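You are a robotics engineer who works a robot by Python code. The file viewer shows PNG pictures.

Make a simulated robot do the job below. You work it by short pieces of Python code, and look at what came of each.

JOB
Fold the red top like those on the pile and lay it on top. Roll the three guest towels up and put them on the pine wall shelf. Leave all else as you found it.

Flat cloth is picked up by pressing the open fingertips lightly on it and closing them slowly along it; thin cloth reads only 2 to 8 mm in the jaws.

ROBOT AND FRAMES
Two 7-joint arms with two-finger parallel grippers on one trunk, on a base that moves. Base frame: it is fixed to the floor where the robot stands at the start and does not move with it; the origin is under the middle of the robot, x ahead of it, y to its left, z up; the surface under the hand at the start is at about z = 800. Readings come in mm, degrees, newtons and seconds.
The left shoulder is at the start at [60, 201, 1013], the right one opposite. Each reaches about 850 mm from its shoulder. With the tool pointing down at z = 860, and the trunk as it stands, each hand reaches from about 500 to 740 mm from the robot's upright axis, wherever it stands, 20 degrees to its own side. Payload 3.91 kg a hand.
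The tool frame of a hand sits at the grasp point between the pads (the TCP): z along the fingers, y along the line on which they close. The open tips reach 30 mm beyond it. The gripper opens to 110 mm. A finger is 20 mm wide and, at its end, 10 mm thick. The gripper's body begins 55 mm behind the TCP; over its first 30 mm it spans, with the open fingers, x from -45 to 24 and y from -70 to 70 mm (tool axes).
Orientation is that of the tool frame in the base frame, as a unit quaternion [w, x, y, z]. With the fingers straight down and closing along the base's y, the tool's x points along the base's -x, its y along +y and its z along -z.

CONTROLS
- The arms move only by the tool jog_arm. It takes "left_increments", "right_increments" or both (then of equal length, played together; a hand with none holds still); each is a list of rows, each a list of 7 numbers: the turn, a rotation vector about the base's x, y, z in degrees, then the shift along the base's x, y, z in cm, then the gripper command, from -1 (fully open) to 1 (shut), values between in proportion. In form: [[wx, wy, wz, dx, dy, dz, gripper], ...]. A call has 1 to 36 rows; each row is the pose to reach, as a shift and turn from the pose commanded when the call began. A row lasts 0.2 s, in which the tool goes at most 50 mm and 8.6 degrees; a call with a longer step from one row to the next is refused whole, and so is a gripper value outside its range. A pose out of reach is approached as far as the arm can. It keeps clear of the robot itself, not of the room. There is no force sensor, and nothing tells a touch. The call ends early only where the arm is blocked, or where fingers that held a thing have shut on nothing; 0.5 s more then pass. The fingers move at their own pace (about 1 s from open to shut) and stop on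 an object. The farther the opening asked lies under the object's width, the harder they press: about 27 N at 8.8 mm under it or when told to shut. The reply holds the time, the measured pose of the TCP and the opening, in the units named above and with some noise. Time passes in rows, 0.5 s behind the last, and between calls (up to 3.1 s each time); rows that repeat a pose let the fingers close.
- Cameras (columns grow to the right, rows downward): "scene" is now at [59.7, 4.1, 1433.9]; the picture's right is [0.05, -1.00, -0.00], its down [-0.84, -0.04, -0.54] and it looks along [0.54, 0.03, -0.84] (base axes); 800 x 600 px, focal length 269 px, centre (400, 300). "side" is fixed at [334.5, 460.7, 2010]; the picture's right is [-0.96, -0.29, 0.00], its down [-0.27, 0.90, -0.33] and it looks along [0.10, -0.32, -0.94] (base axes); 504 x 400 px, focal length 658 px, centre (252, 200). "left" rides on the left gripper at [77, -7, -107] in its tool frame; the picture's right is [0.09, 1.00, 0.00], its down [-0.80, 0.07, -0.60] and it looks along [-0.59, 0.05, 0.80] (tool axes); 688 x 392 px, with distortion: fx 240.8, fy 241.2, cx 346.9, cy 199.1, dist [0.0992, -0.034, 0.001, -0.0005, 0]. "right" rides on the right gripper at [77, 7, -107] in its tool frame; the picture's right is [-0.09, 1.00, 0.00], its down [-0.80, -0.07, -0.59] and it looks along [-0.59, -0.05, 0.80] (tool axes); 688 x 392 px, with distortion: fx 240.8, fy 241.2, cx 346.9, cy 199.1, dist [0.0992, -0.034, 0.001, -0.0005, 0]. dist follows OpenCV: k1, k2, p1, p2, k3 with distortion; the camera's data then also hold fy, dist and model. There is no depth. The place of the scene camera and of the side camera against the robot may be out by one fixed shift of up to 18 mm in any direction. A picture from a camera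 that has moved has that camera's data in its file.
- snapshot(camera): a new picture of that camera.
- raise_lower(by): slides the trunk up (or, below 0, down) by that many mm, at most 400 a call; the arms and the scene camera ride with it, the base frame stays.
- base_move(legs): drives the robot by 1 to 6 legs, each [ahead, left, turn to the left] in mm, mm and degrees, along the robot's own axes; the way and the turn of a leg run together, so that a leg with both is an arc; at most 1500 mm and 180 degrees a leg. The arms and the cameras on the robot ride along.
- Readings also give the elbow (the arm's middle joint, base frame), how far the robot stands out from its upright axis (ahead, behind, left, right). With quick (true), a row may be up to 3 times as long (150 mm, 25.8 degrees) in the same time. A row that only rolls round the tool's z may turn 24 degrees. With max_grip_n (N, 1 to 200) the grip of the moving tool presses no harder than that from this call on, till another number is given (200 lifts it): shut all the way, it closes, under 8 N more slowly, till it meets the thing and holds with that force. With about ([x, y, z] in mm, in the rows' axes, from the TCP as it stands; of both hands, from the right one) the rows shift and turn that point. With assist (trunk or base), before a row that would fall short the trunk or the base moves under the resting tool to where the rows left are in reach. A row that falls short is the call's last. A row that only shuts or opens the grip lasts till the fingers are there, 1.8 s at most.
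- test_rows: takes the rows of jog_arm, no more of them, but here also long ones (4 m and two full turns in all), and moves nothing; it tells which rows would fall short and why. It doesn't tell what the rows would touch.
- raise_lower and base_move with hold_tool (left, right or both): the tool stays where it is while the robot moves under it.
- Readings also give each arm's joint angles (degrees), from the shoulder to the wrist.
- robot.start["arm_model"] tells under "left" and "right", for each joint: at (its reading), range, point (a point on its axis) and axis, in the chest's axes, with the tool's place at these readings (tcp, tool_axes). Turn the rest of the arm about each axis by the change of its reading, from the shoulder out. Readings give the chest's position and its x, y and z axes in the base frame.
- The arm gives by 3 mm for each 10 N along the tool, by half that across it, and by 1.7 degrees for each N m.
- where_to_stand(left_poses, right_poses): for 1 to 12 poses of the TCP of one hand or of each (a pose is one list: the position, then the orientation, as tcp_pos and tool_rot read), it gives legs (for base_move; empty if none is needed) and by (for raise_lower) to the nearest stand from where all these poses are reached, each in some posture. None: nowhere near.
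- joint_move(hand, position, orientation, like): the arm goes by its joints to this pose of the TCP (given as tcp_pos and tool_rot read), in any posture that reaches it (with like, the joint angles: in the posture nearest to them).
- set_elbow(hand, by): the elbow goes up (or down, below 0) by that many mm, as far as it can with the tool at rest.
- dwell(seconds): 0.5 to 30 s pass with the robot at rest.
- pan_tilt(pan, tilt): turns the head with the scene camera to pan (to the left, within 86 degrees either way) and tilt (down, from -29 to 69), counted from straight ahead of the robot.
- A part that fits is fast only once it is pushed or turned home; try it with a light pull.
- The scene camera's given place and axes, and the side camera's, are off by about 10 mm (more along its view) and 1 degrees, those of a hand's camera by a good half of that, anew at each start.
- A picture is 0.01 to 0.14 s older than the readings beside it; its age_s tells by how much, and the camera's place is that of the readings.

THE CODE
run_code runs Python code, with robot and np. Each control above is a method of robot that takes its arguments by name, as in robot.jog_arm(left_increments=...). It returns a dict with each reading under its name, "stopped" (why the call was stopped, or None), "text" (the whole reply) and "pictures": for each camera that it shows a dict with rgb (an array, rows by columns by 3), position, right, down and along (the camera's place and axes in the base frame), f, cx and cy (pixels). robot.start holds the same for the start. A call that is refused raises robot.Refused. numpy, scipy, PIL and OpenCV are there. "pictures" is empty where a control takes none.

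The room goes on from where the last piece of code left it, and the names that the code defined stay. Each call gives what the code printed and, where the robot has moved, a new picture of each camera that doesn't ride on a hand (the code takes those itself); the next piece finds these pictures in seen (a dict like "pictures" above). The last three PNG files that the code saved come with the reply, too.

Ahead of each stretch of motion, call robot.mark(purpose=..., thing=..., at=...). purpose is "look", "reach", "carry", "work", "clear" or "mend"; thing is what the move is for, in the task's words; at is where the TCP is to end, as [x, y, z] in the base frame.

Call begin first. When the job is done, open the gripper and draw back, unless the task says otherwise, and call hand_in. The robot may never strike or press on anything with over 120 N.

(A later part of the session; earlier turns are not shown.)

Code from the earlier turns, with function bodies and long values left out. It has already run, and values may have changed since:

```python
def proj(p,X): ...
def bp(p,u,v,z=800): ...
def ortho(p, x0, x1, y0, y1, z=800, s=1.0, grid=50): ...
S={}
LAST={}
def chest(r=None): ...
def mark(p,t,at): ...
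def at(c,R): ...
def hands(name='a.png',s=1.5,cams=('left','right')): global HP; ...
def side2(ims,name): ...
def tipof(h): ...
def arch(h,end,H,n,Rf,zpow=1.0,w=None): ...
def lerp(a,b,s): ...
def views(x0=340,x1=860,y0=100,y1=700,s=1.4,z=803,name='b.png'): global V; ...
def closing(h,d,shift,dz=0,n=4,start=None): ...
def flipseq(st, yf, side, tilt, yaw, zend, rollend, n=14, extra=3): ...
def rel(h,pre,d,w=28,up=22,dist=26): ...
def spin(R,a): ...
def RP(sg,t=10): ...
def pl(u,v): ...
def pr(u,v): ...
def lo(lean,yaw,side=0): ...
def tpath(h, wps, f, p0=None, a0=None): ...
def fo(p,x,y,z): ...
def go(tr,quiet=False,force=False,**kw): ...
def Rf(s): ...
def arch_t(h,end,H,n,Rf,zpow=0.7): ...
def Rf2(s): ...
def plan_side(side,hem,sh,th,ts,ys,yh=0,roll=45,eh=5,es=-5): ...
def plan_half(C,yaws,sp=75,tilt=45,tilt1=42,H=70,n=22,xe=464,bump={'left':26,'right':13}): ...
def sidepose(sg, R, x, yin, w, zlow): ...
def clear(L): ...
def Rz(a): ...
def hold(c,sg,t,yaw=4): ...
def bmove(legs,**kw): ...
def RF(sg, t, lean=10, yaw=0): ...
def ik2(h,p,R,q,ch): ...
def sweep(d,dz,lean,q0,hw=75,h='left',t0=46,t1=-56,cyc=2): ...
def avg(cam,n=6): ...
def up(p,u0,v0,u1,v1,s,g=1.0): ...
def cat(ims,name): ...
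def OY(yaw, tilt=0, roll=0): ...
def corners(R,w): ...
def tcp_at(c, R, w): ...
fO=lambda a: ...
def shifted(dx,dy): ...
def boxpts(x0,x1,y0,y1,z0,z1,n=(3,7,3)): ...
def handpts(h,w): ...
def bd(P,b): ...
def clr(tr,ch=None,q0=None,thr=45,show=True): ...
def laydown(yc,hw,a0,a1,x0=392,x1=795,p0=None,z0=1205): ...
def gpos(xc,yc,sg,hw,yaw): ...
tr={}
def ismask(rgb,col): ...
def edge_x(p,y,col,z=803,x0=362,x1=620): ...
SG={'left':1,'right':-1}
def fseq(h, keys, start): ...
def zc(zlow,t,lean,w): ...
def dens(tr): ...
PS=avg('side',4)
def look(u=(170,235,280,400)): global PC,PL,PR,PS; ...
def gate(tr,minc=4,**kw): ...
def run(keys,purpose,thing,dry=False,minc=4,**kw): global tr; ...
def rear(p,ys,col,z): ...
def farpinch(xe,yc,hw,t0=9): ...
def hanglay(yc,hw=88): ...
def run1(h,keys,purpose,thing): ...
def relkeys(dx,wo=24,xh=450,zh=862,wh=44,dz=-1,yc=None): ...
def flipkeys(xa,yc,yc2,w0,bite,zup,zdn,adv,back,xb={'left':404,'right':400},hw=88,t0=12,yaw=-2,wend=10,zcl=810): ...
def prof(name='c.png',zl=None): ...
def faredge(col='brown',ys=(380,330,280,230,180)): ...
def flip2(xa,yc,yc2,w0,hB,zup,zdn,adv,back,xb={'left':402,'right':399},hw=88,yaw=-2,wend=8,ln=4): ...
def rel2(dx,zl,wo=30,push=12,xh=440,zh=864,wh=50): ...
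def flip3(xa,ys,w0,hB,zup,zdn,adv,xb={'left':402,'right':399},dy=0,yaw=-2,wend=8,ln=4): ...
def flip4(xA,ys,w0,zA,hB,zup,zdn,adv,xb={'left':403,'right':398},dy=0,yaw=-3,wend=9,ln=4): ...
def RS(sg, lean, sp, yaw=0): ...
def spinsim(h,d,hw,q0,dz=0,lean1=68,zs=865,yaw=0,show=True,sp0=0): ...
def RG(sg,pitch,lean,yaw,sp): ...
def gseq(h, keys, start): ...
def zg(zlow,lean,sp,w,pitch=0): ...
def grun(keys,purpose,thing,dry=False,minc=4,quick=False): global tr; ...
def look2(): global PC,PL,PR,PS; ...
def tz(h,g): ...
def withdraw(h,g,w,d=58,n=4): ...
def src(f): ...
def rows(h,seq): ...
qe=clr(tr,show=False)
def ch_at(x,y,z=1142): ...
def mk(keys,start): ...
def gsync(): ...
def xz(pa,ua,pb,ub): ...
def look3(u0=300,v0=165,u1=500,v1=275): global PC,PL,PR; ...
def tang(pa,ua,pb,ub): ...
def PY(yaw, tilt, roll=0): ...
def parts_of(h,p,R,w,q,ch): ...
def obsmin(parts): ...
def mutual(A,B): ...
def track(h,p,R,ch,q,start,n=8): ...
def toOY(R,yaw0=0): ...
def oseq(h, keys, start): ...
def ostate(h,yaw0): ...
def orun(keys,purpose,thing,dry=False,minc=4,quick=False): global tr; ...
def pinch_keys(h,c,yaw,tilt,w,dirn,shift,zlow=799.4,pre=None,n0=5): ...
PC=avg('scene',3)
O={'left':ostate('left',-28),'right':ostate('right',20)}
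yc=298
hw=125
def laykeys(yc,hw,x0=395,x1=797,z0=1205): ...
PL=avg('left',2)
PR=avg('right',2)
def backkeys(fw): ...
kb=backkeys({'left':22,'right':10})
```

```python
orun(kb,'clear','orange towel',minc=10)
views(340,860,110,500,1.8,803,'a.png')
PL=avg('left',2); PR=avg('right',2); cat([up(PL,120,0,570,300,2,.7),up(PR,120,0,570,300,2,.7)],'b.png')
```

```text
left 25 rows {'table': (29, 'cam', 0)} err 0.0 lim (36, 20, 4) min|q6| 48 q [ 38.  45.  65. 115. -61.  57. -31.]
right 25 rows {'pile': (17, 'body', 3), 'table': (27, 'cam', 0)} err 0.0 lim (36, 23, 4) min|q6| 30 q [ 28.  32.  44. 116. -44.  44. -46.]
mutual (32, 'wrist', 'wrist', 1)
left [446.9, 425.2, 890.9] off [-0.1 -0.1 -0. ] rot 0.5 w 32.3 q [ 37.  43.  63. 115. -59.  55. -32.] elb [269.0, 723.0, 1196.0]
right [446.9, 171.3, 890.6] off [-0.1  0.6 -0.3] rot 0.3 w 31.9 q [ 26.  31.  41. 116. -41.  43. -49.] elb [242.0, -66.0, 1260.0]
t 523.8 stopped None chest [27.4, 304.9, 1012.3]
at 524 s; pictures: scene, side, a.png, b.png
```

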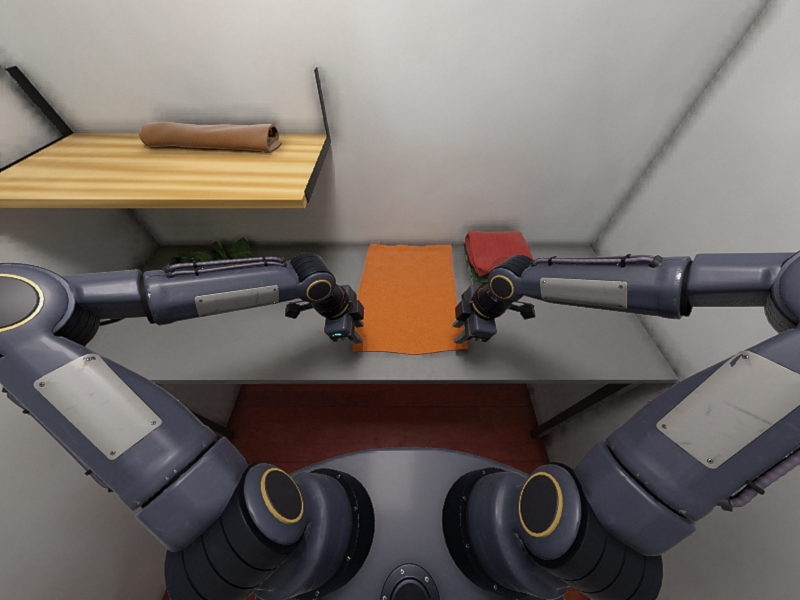

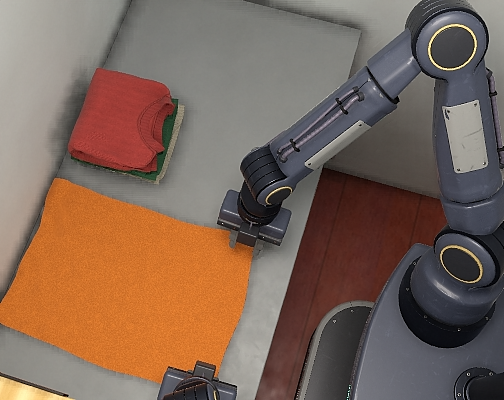

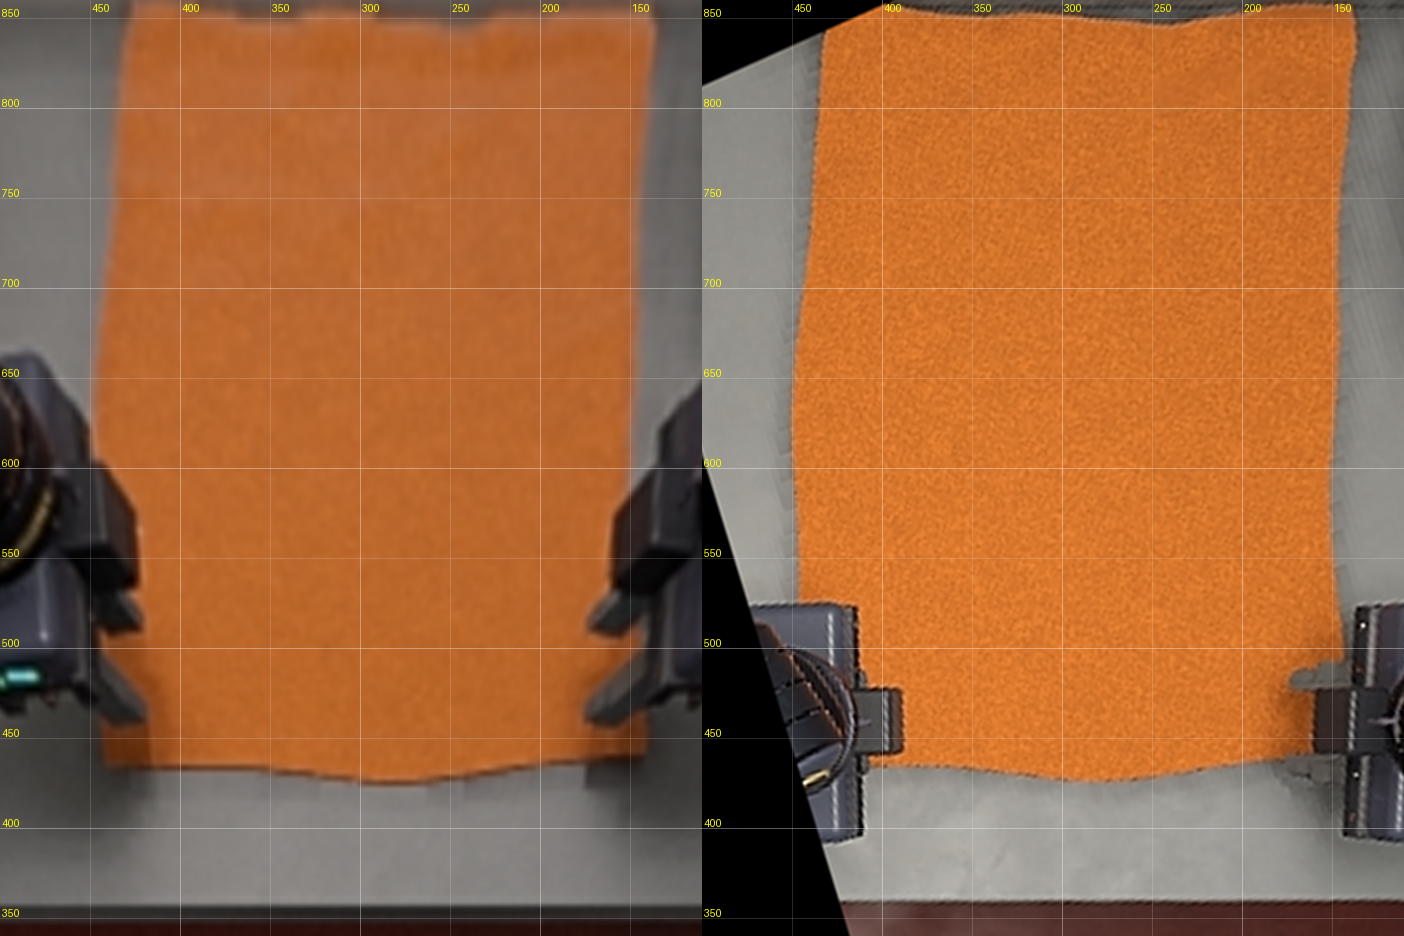

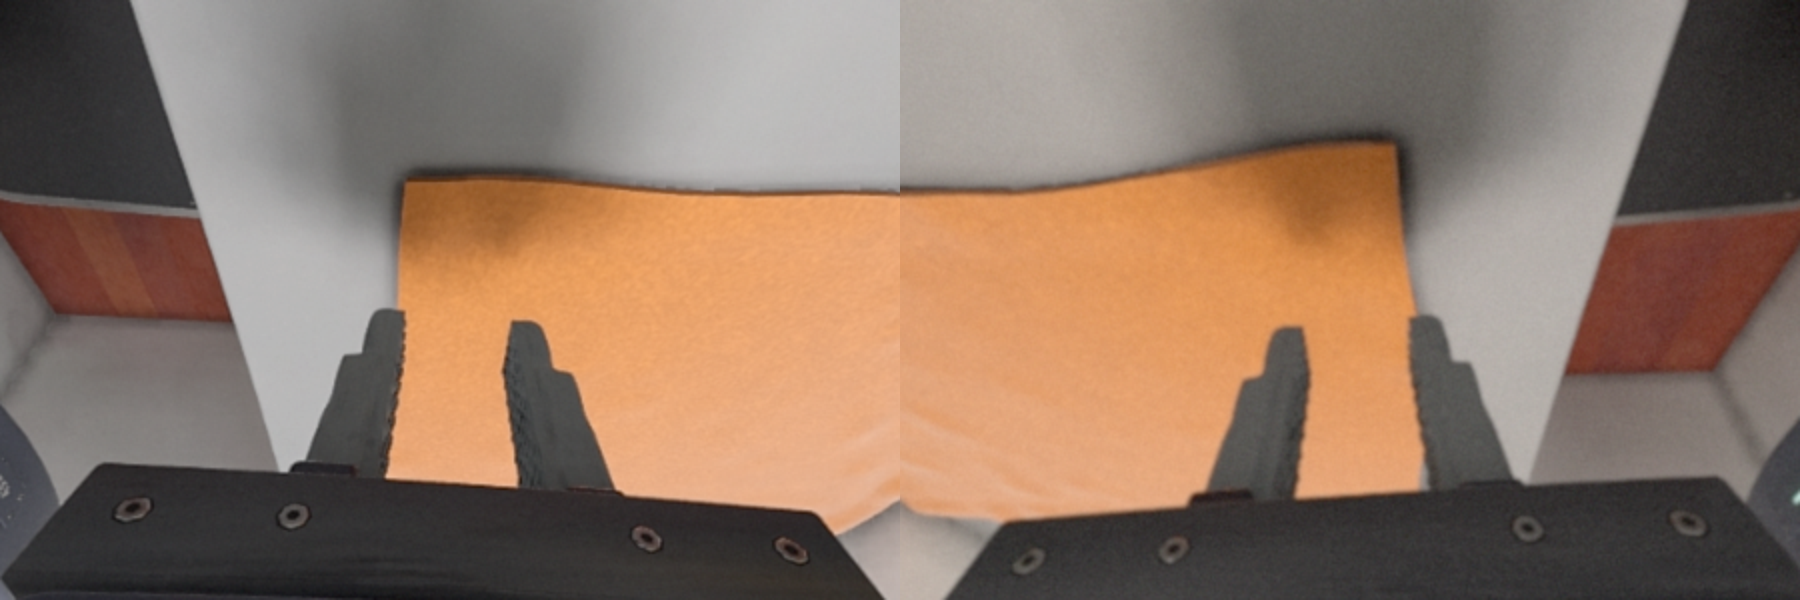

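```python
cL=bp(PL,120+406/2,181/2,804); cR=bp(PR,120+(1396-900)/2,145/2,804); print(cL,cR, bp(PL,120+400/2,270/2,804), bp(PR,120+(1404-900)/2,250/2,804))
G={}
for h,sg in SG.items():
    o=O[h]; G[h]=[*o[:3],o[4],-o[5]*sg,o[3]+90*sg,0,o[6]]
    print(h,np.degrees((RG(sg,*G[h][3:7])*S[h][1].inv()).magnitude()))
Y={'left':415,'right':172}
def simspin(q0,lean=70,zs=860,x=445,end=312,verbose=True):
    st=G
    ks={h:[(5,x,Y[h],825,0,48,0,0,30),(2,x,Y[h],808,0,48,0,0,0),(3,x+3,Y[h],zs-10,0,lean-6,0,22,0),(8,x+8,Y[h],zs,0,lean,0,150,0),(7,x+15,Y[h],zs,0,lean,0,268,0),(2,x+18,Y[h],zs-8,0,lean-4,4*SG[h],300,0),(4,x+10,Y[h],820,0,54,20*SG[h],end,0)] for h in SG}
    t=mk(ks,st); ch=chest()
    for h in t:
        q=np.array(q0[h],float)
        for i,(p,R,w) in enumerate(t[h]):
            q,e,f=ik2(h,p,R,q,ch)
            if verbose and i in (6,9,17,24,26,30): print(h,i,q.round(),round(e,1),f[2][3].round())
    clr(t,q0=q0,thr=40)
simspin({h:LAST[h+'_joint angles'] for h in SG})
simspin({'left':[3,38,22,118,-54,34,-31],'right':[-8,38,11,116,-45,30,-34]})
```

```text
[434.31146382 437.95875258 804.        ] [436.22522961 146.41408651 804.        ] [432.9513144  400.34779685 804.        ] [434.86317078 186.51731386 804.        ]
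left 0.5292724195734126
right 0.5292724195734126
left 6 [ 62.  70.  70. 110. -49.  49. -64.] 0.0 [ 232.  811. 1023.]
left 9 [ 68.  75.  74. 107. -34.  52. -56.] 0.0 [207. 821. 990.]
left 17 [ 57.  57.  49. 105.  10.  49.  34.] 0.0 [ 240.  792. 1106.]
left 24 [ 37.  47.  22. 103.  37.  58. 131.] 0.0 [ 281.  726. 1179.]
left 26 [ 32.  44.  14. 107.  44.  54. 159.] 0.0 [ 283.  706. 1201.]
left 30 [ 31.  38.  15. 121.  61.  30. 163.] 0.0 [ 266.  698. 1225.]
right 6 [ 59.  57.  56. 109. -26.  43. -85.] 0.0 [ 234. -186. 1103.]
right 9 [ 65.  61.  61. 106. -11.  50. -77.] 0.0 [ 212. -204. 1073.]
right 17 [ 48.  48.  32. 103.  27.  57.  19.] 0.0 [ 255. -150. 1159.]
right 24 [ 30.  44.   7. 102.  44.  66. 124.] 0.0 [ 292.  -88. 1200.]
right 26 [ 24.  42.   0. 105.  50.  63. 154.] 0.0 [ 293.  -69. 1217.]
right 30 [ 21.  36.  -1. 120.  66.  40. 159.] 0.0 [ 274.  -57. 1243.]
left 31 rows {'table': (11, 'body', 22)} err 0.0 lim (6, 29, 7) min|q6| 30 q [ 31.  38.  15. 121.  61.  30. 163.]
right 31 rows {'table': (11, 'body', 22)} err 0.0 lim (11, 29, 7) min|q6| 40 q [ 21.  36.  -1. 120.  66.  40. 159.]
mutual (210, 'plug', 'plug', 0)
left 6 [ 54.  57.  55. 110. -26.  39. -82.] 0.0 [ 249.  786. 1108.]
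left 9 [ 62.  62.  60. 107. -10.  46. -75.] 0.0 [ 225.  808. 1074.]
left 17 [ 45.  49.  32. 105.  29.  54.  19.] 0.0 [ 263.  754. 1158.]
left 24 [ 27.  45.   7. 103.  47.  63. 124.] 0.0 [ 298.  689. 1201.]
left 26 [ 21.  43.   1. 107.  52.  60. 153.] 0.0 [ 298.  670. 1218.]
left 30 [ 18.  37.   0. 121.  70.  38. 157.] 0.0 [ 280.  659. 1243.]
right 6 [ 53.  51.  47. 109. -12.  40. -97.] 0.0 [ 246. -165. 1142.]
right 9 [ 60.  54.  51. 106.   3.  49. -89.] 0.0 [ 226. -186. 1117.]
right 17 [ 41.  46.  22. 103.  35.  60.  13.] 0.0 [ 269. -127. 1180.]
right 24 [ 24.  44.  -1. 102.  49.  70. 121.] 0.0 [ 302.  -67. 1209.]
right 26 [ 18.  42.  -7. 105.  54.  66. 151.] 0.0 [ 302.  -49. 1223.]
right 30 [ 14.  37.  -9. 120.  70.  44. 157.] 0.0 [ 283.  -36. 1250.]
left 31 rows {'table': (11, 'body', 22)} err 0.0 lim (12, 29, 7) min|q6| 38 q [ 18.  37.   0. 121.  70.  38. 157.]
right 31 rows {'table': (11, 'body', 22)} err 0.0 lim (14, 29, 7) min|q6| 37 q [ 14.  37.  -9. 120.  70.  44. 157.]
mutual (210, 'plug', 'plug', 0)
at 524 s; pictures: none, as the robot has not moved
```

```python
def simk(ks,st,q0,idx=None,thr=40,ch=None):
    t=mk(ks,st); ch=ch or chest()
    for h in t:
        q=np.array(q0[h],float); ends=set(np.cumsum([k[0] for k in ks[h]])-1)
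        for i,(p,R,w) in enumerate(t[h]):
            q,e,f=ik2(h,p,R,q,ch)
            if i in ends: print(h,i,q.round(),round(e,1),f[2][3].round())
    return clr(t,q0=q0,thr=thr,ch=ch)
q0={h:LAST[h+'_joint angles'] for h in SG}
x=445
ks={h:[(4,x,Y[h],870,0,50,0,-20,30),(8,x,Y[h],866,0,60,0,-150,30),(3,x,Y[h],830,0,55,0,-180,30),(2,x,Y[h],809,0,55,0,-180,0),(3,x,Y[h],850,0,62,0,-155,0),(9,x,Y[h],860,0,68,0,0,0),(8,x+8,Y[h],860,0,68,0,150,0),(7,x+15,Y[h],860,0,68,0,268,0),(2,x+18,Y[h],852,0,64,4*SG[h],300,0),(4,x+10,Y[h],820,0,54,20*SG[h],312,0)] for h in SG}
simk(ks,G,q0)
```

```text
left 3 [ 64.  70.  81. 111. -47.  57. -78.] 0.0 [ 223.  815. 1026.]
left 11 [  56.  118.  123.  115.  -86.  102. -172.] 69.1 [250. 685. 778.]
left 14 [  41.   45.   31.  109. -162.  -42. -121.] 0.0 [ 264.  736. 1185.]
left 16 [  41.   48.   30.  109. -163.  -41. -122.] 0.0 [ 273.  740. 1168.]
left 19 [  41.   44.   29.  108. -153.  -49. -104.] 0.0 [ 262.  736. 1187.]
left 28 [  20.   42.   -1.  107. -129.  -65.   32.] 0.0 [ 297.  667. 1221.]
left 36 [  -5.   48.  -34.  105. -113.  -82.  172.] 0.0 [ 337.  565. 1230.]
left 43 [ 59.  60.  55. 104.   1.  49. 161.] 0.0 [ 236.  799. 1088.]
left 45 [ 44.  46.  32. 107.  29.  46. 172.] 0.0 [ 261.  745. 1174.]
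left 49 [ 38.  40.  24. 121.  53.  25. 170.] 0.0 [ 256.  721. 1210.]
right 3 [ 63.  54.  68. 110. -25.  50. -98.] 0.0 [ 212. -193. 1114.]
right 11 [  57.  118.  126.  114.  -84.  106. -172.] 76.3 [249. -77. 777.]
right 14 [  26.   40.    7.  108. -143.  -52. -138.] 0.0 [ 280.  -75. 1224.]
right 16 [  27.   43.    7.  107. -143.  -50. -140.] 0.0 [ 291.  -80. 1209.]
right 19 [  26.   40.    4.  107. -138.  -60. -118.] 0.0 [ 282.  -74. 1223.]
right 28 [   9.   43.  -20.  106. -122.  -76.   25.] 0.0 [ 316.  -15. 1230.]
right 36 [  -5.   50.  -40.  104. -113.  -87.  170.] 0.0 [ 344.   50. 1224.]
right 43 [ 61.  58.  54. 102.   2.  52. 159.] 0.0 [ 227. -192. 1095.]
right 45 [ 47.  45.  31. 106.  27.  50. 172.] 0.0 [ 252. -142. 1175.]
right 49 [ 39.  38.  21. 120.  51.  30. 170.] 0.0 [ 249. -111. 1216.]
left 50 rows {'table': (9, 'cam', 27)} err 111.0 lim (0, 9, 7) min|q6| 25 q [ 38.  40.  24. 121.  53.  25. 170.]
right 50 rows {'table': (9, 'cam', 27)} err 203.5 lim (0, 9, 7) min|q6| 30 q [ 39.  38.  21. 120.  51.  30. 170.]
mutual (101, 'elbow', 'elbow', 37)
at 524 s; pictures: none, as the robot has not moved
```

```python
Y={'left':412,'right':172}; E={'left':433.5,'right':435.3}
zz=zg(799.6,48,0,28)
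k={h:[(5,E[h]+9,Y[h],zz+20,0,48,0,0,28),(3,E[h]+9,Y[h],zz,0,48,0,0,28),(3,E[h]+13,Y[h],zz,0,48,0,0,13),(1,E[h]+16,Y[h],zz,0,48,0,0,0),(2,E[h]+16,Y[h],zz,0,48,0,0,0)] for h in SG}
grun(k,'reach','orange towel: near edge at both corners'); look2()
```

```text
left 16 rows {'table': (14, 'cam', 15)} err 0.0 lim (37, 1, 4) min|q6| 49 q [ 61.  71.  70. 109. -49.  49. -64.]
right 16 rows {'table': (14, 'cam', 15)} err 0.0 lim (37, 1, 4) min|q6| 40 q [ 58.  57.  56. 108. -25.  43. -85.]
mutual (182, 'plug', 'plug', 0)
left [450.1, 434.3, 829.1] off [0.6 0.  2.7] rot 0.4 w 3.4 q [ 61.  70.  70. 110. -48.  49. -64.] elb [237.0, 808.0, 1026.0]
right [451.5, 149.8, 829.5] off [0.2 0.1 3.1] rot 0.4 w 4.9 q [ 58.  57.  56. 108. -25.  43. -86.] elb [237.0, -184.0, 1104.0]
t 529.2 stopped None chest [26.4, 304.9, 1012.2]
at 529 s; pictures: scene, side, a.png, b.png
```

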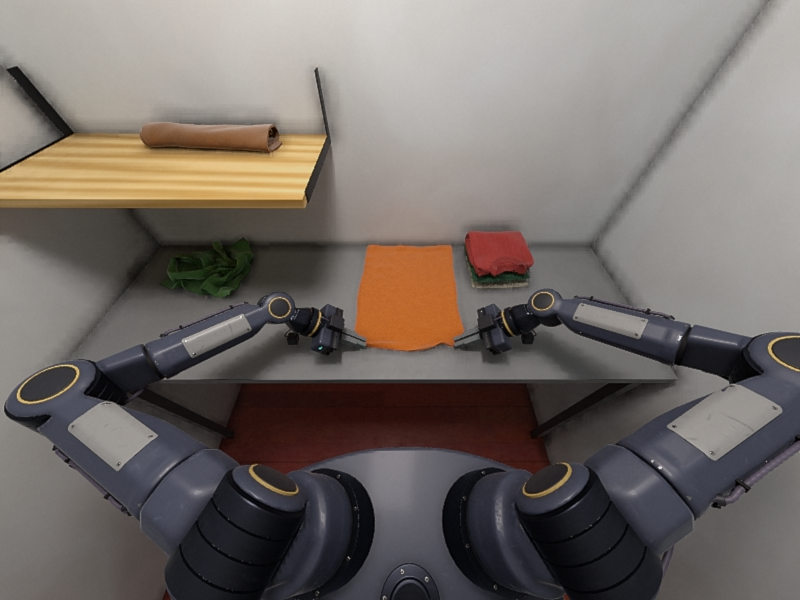

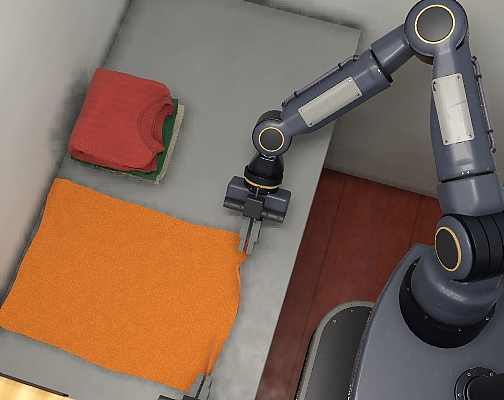

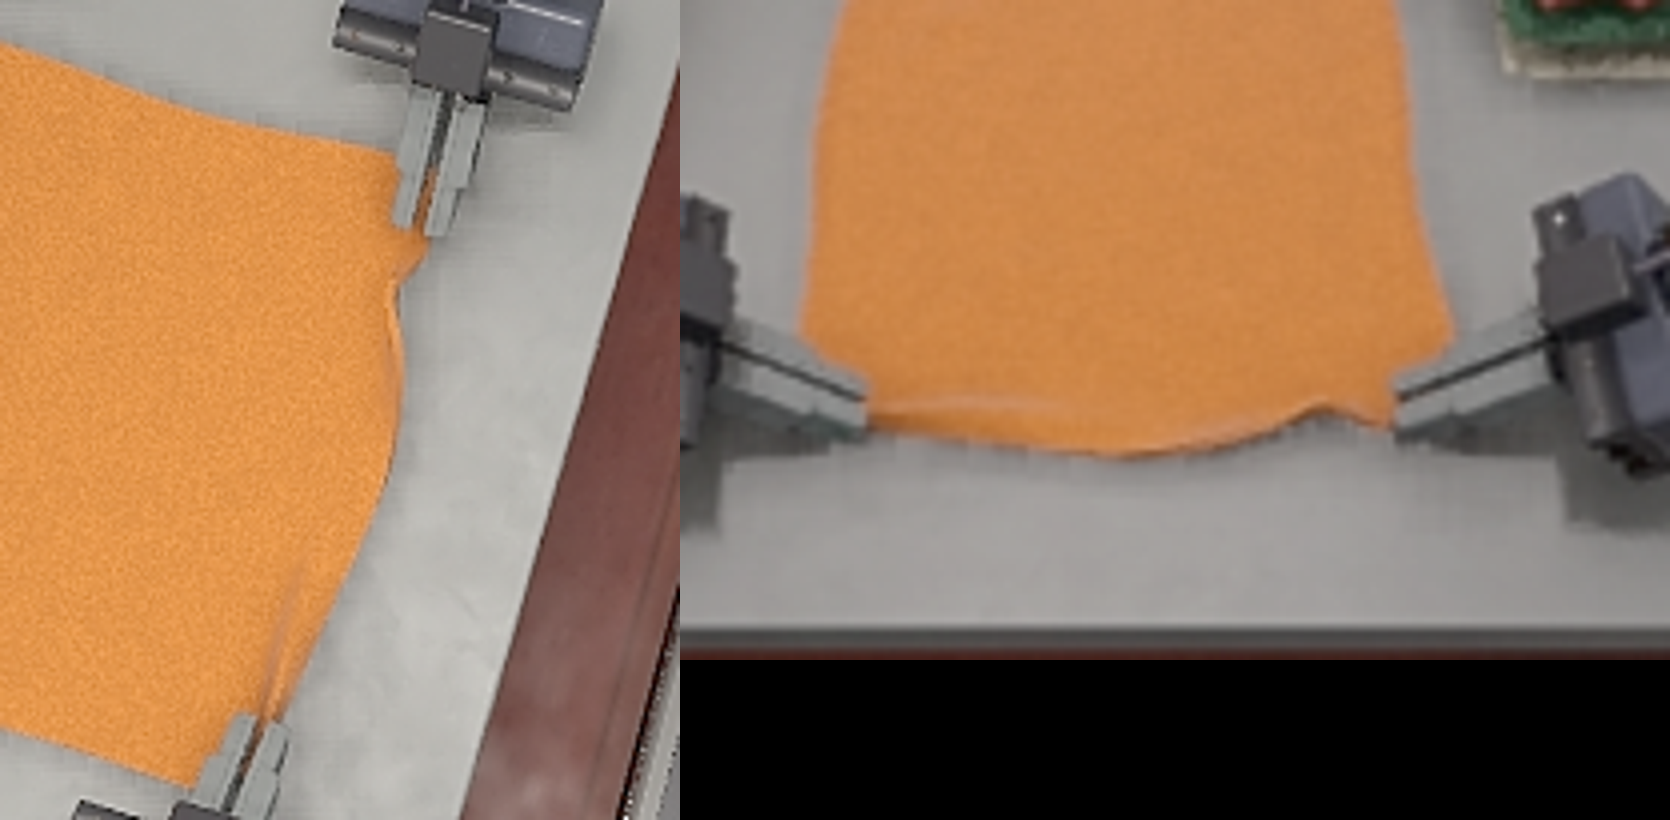

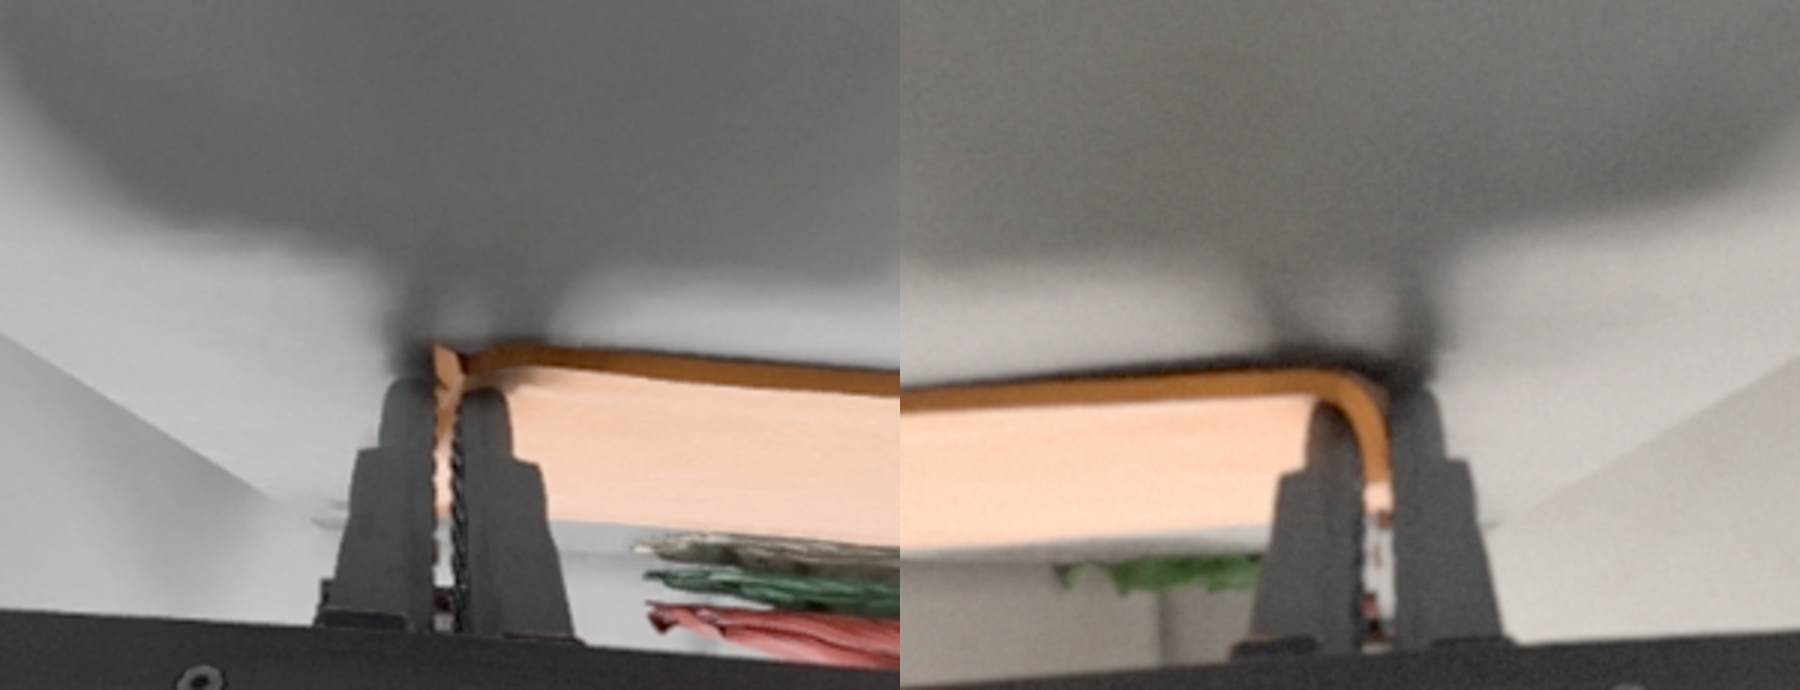

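```python
q0={h:LAST[h+'_joint angles'] for h in SG}
k1={h:[(3,450,Y[h]+2*SG[h],843,0,60,0,20,0),(9,452,Y[h]+2*SG[h],858,0,69,0,172,0)] for h in SG}
k2={h:[(6,458,Y[h]-1*SG[h],858,0,69,0,275,0),(2,462,Y[h]-1*SG[h],852,0,65,6*SG[h],305,0),(4,456,Y[h],820,0,52,22*SG[h],335,0)] for h in SG}
simk({h:k1[h]+k2[h] for h in SG},G,q0)
grun(k1,'work','orange towel: wind it up',quick=True); look2()
```

```text
left 2 [ 66.  72.  72. 107. -35.  51. -56.] 0.0 [ 215.  818. 1008.]
left 11 [ 52.  53.  43. 105.  17.  50.  51.] 0.0 [ 248.  778. 1129.]
left 17 [ 35.  46.  19. 104.  39.  57. 137.] 0.0 [ 283.  718. 1185.]
left 19 [ 30.  42.  13. 109.  47.  52. 163.] 0.0 [ 280.  700. 1208.]
left 23 [-15.  44. -39. 123.  90.  58. 172.] 6.4 [ 312.  532. 1261.]
right 2 [ 63.  59.  59. 106. -12.  49. -77.] 0.0 [ 218. -198. 1089.]
right 11 [ 44.  46.  26. 103.  31.  58.  38.] 0.0 [ 262. -135. 1174.]
right 17 [ 27.  44.   5. 102.  45.  66. 130.] 0.0 [ 293.  -81. 1205.]
right 19 [ 23.  41.  -1. 107.  52.  61. 158.] 0.0 [ 289.  -64. 1223.]
right 23 [-20.  50. -52. 122.  90.  69. 172.] 6.3 [ 328.  111. 1248.]
left 24 rows {'table': (11, 'body', 15)} err 6.4 lim (0, 21, 7) min|q6| 47 q [-15.  44. -39. 123.  90.  58. 172.]
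right 24 rows {'table': (11, 'body', 15)} err 6.3 lim (0, 21, 7) min|q6| 45 q [-20.  50. -52. 122.  90.  69. 172.]
mutual (265, 'fing', 'fing', 23)
left 12 rows {'table': (11, 'body', 9)} err 0.0 lim (44, 0, 4) min|q6| 48 q [ 52.  53.  43. 105.  17.  50.  51.]
right 12 rows {'table': (11, 'body', 9)} err 0.0 lim (45, 0, 4) min|q6| 45 q [ 44.  46.  26. 103.  31.  58.  38.]
mutual (273, 'upper', 'upper', 11)
left [452.2, 442.1, 869.1] off [0.2 0.1 0.3] rot 0.1 w 3.0 q [ 53.  53.  43. 106.  18.  50.  50.] elb [247.0, 778.0, 1132.0]
right [452.4, 142.3, 868.5] off [ 0.4  0.3 -0.3] rot 0.1 w 2.7 q [ 43.  46.  24. 104.  32.  59.  36.] elb [263.0, -131.0, 1178.0]
t 532.2 stopped None chest [27.4, 304.9, 1011.5]
at 533 s; pictures: scene, side, a.png, b.png
```

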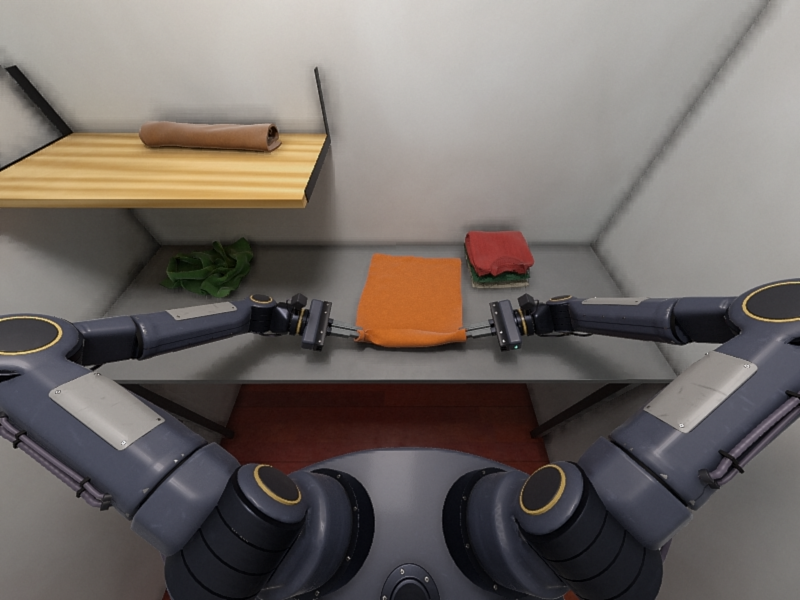

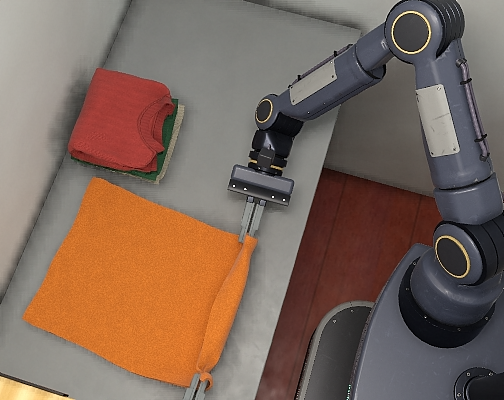

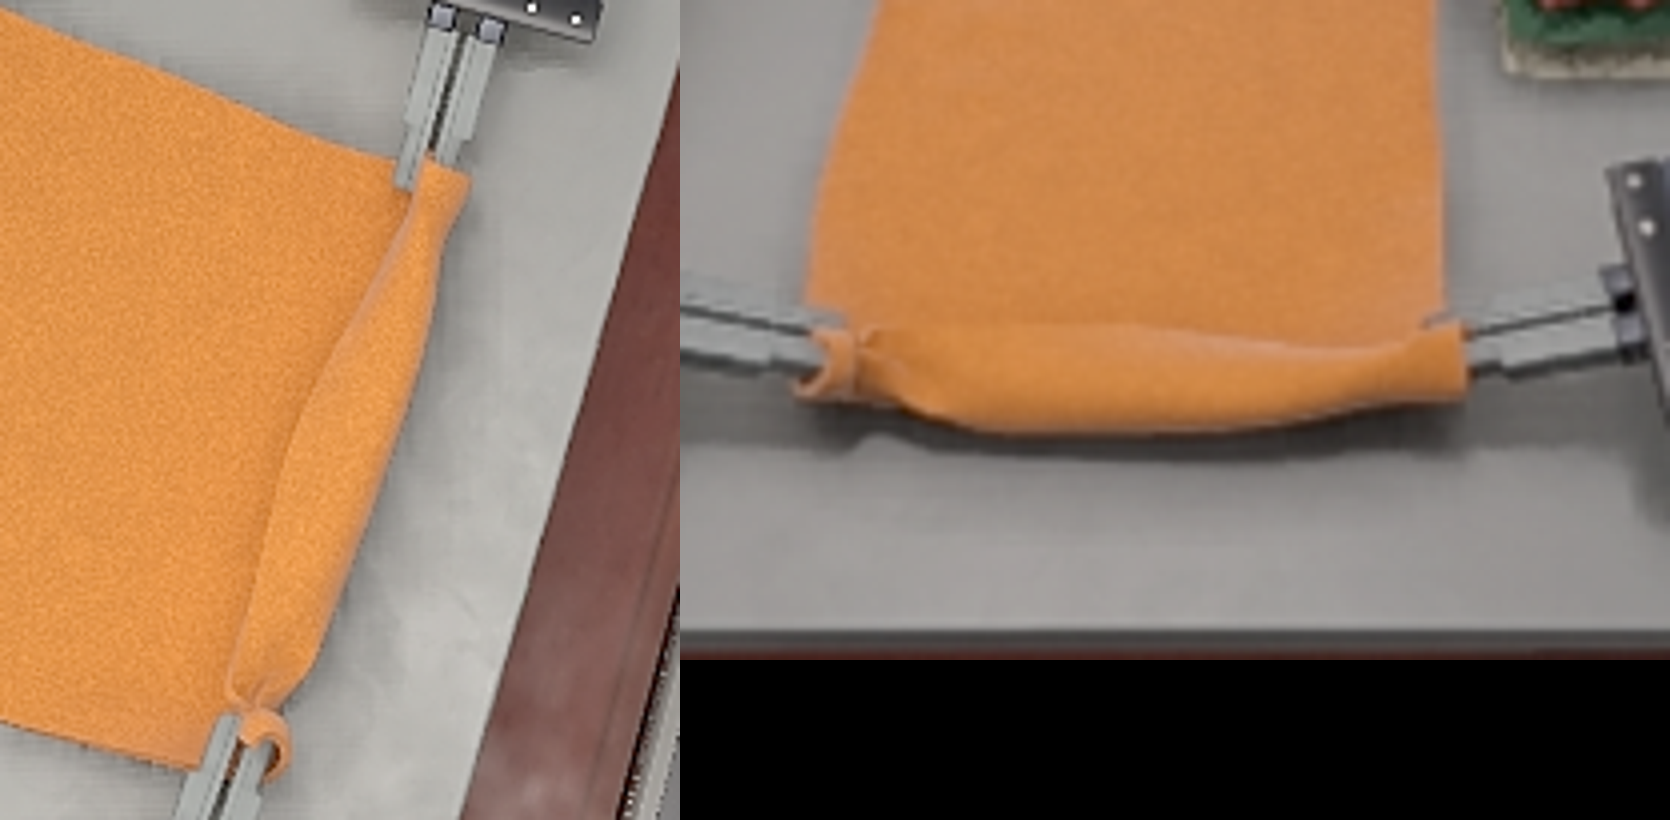

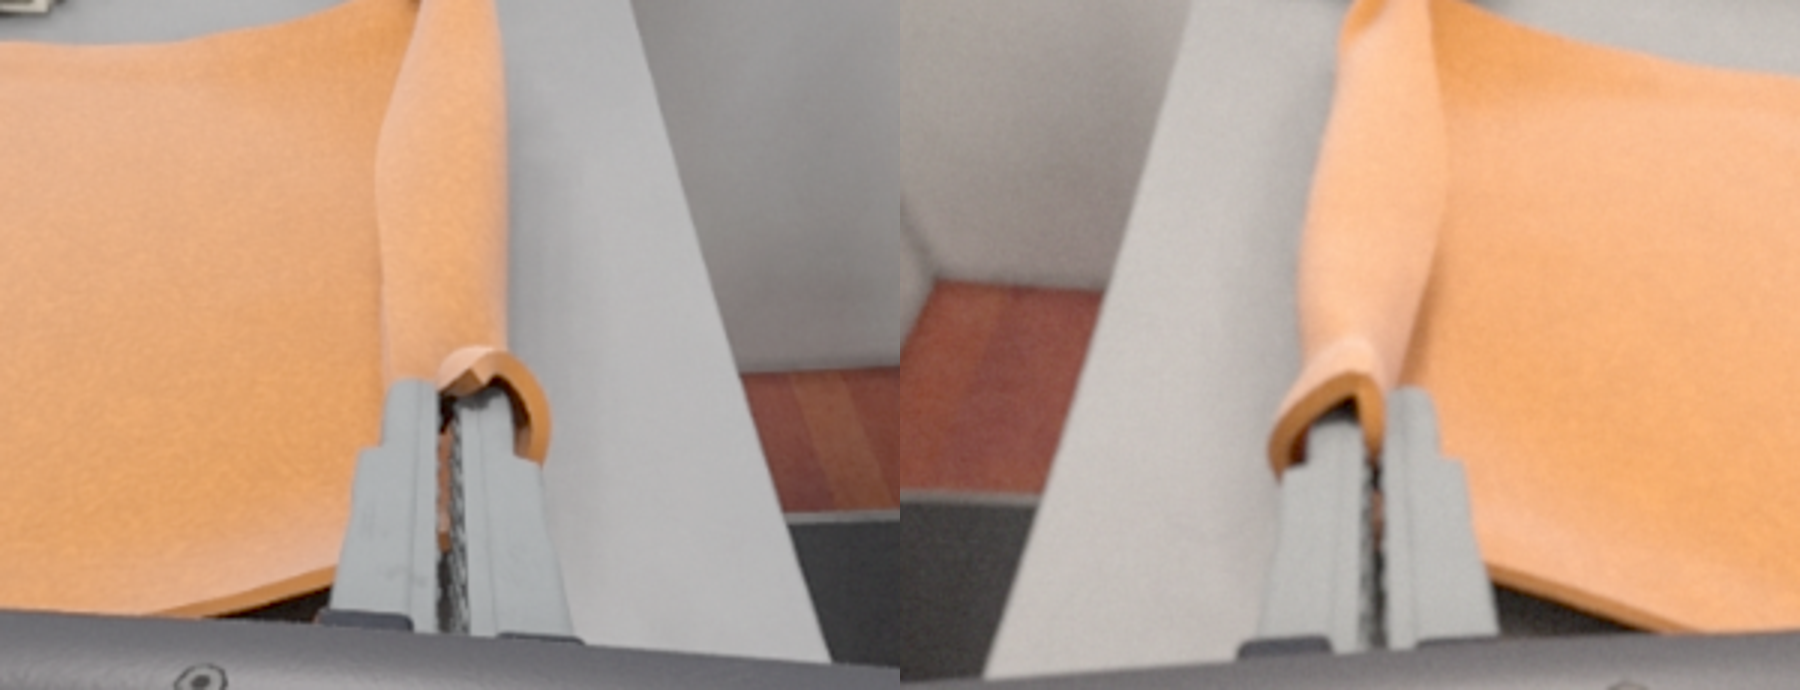

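```python
def sides(col='orange',xs=(500,560,620,680,740)):
    m=ismask(PS['rgb'],col); out=[]
    for x in xs:
        ys=np.arange(100,480,1.); U=np.array([proj(PS,np.array([x,y,803.]))[:2] for y in ys]).round().astype(int)
        v=np.array([0<=u<504 and 0<=w<400 and m[w,u] for u,w in U])
        if x>630: v&=ys>112
        out.append((x,ys[v].min(),ys[v].max()) if v.any() else None)
    return [tuple(map(float,o)) if o else None for o in out]
print(sides(), [float(v) for v in faredge('orange',(400,350,290,230,160))])
side2([ortho(PS,380,860,100,480,z=803,s=1.8)],'a.png')
```

```text
[(500.0, 145.0, 442.0), (560.0, 140.0, 444.0), (620.0, 133.0, 439.0), (680.0, 128.0, 428.0), (740.0, 118.0, 422.0)] [809.0, 798.0, 797.0, 787.0, 788.0]
at 533 s; pictures: a.png
```

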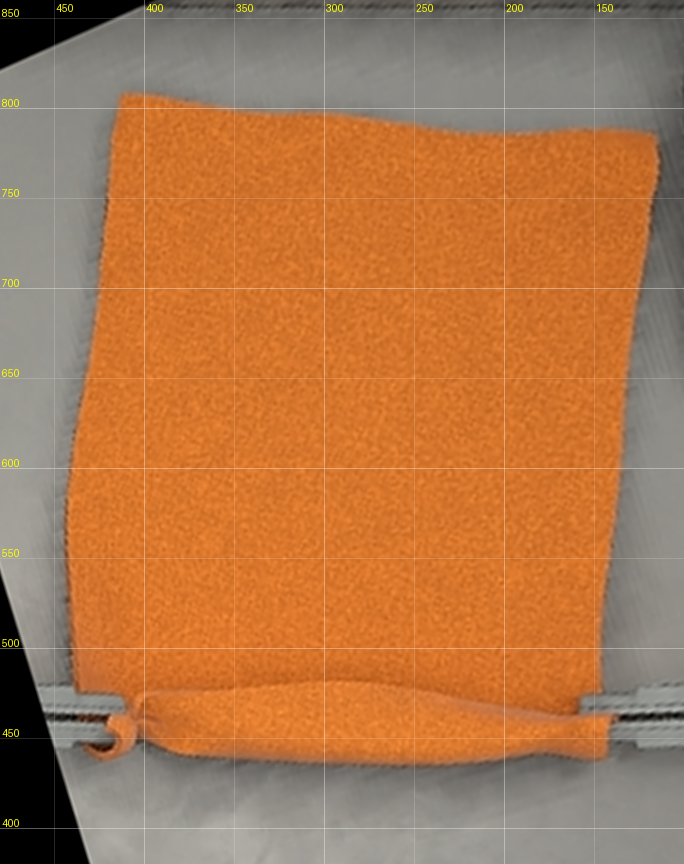

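```python
q0={h:LAST[h+'_joint angles'] for h in SG}
k2={'left':[(6,450,409,860,0,71,0,278,0),(2,450,408,853,0,67,6,305,0),(4,446,409,819,0,54,20,321,0)],
    'right':[(6,460,171,858,0,69,0,268,0),(2,464,171,852,0,65,-5,294,0),(4,462,171,819,0,54,-16,306,0)]}
simk(k2,G,q0)
grun(k2,'work','orange towel: wind it up',quick=True); look2(); print(sides(), [float(v) for v in faredge('orange',(400,350,290,230,160))])
```

```text
left 5 [ 36.  46.  19. 106.  40.  58. 138.] 0.0 [ 282.  722. 1183.]
left 7 [ 32.  42.  14. 111.  48.  52. 160.] 0.0 [ 277.  706. 1205.]
left 11 [ 29.  38.  13. 123.  65.  30. 168.] 0.0 [ 266.  693. 1228.]
right 5 [ 28.  44.   4. 102.  45.  67. 123.] 0.0 [ 294.  -81. 1204.]
right 7 [ 23.  41.  -1. 106.  51.  62. 148.] 0.0 [ 291.  -65. 1221.]
right 11 [ 19.  38.  -4. 116.  60.  44. 157.] 0.0 [ 283.  -50. 1240.]
left 12 rows {'table': (10, 'body', 2)} err 0.0 lim (2, 10, 7) min|q6| 30 q [ 29.  38.  13. 123.  65.  30. 168.]
right 12 rows {'table': (11, 'body', 3)} err 0.0 lim (15, 10, 7) min|q6| 44 q [ 19.  38.  -4. 116.  60.  44. 157.]
mutual (264, 'fing', 'fing', 11)
left 12 rows {'table': (10, 'body', 2)} err 0.0 lim (2, 10, 7) min|q6| 30 q [ 29.  38.  13. 123.  65.  30. 168.]
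right 12 rows {'table': (11, 'body', 3)} err 0.0 lim (15, 10, 7) min|q6| 44 q [ 19.  38.  -4. 116.  60.  44. 157.]
mutual (264, 'fing', 'fing', 11)
left [437.7, 432.0, 836.8] off [0.  0.2 0.2] rot 0.2 w 3.0 q [ 29.  38.  13. 123.  66.  30. 167.] elb [266.0, 692.0, 1230.0]
right [455.1, 148.3, 836.7] off [-0.2  0.6  0.1] rot 0.2 w 3.0 q [ 19.  38.  -3. 116.  60.  44. 156.] elb [282.0, -51.0, 1241.0]
t 535.5 stopped None chest [27.4, 304.9, 1012.5]
[(500.0, 147.0, 436.0), (560.0, 138.0, 437.0), (620.0, 135.0, 432.0), (680.0, 128.0, 430.0), (740.0, 122.0, 428.0)] [761.0, 758.0, 758.0, 754.0, 761.0]
at 535 s; pictures: scene, side, a.png, b.png
```

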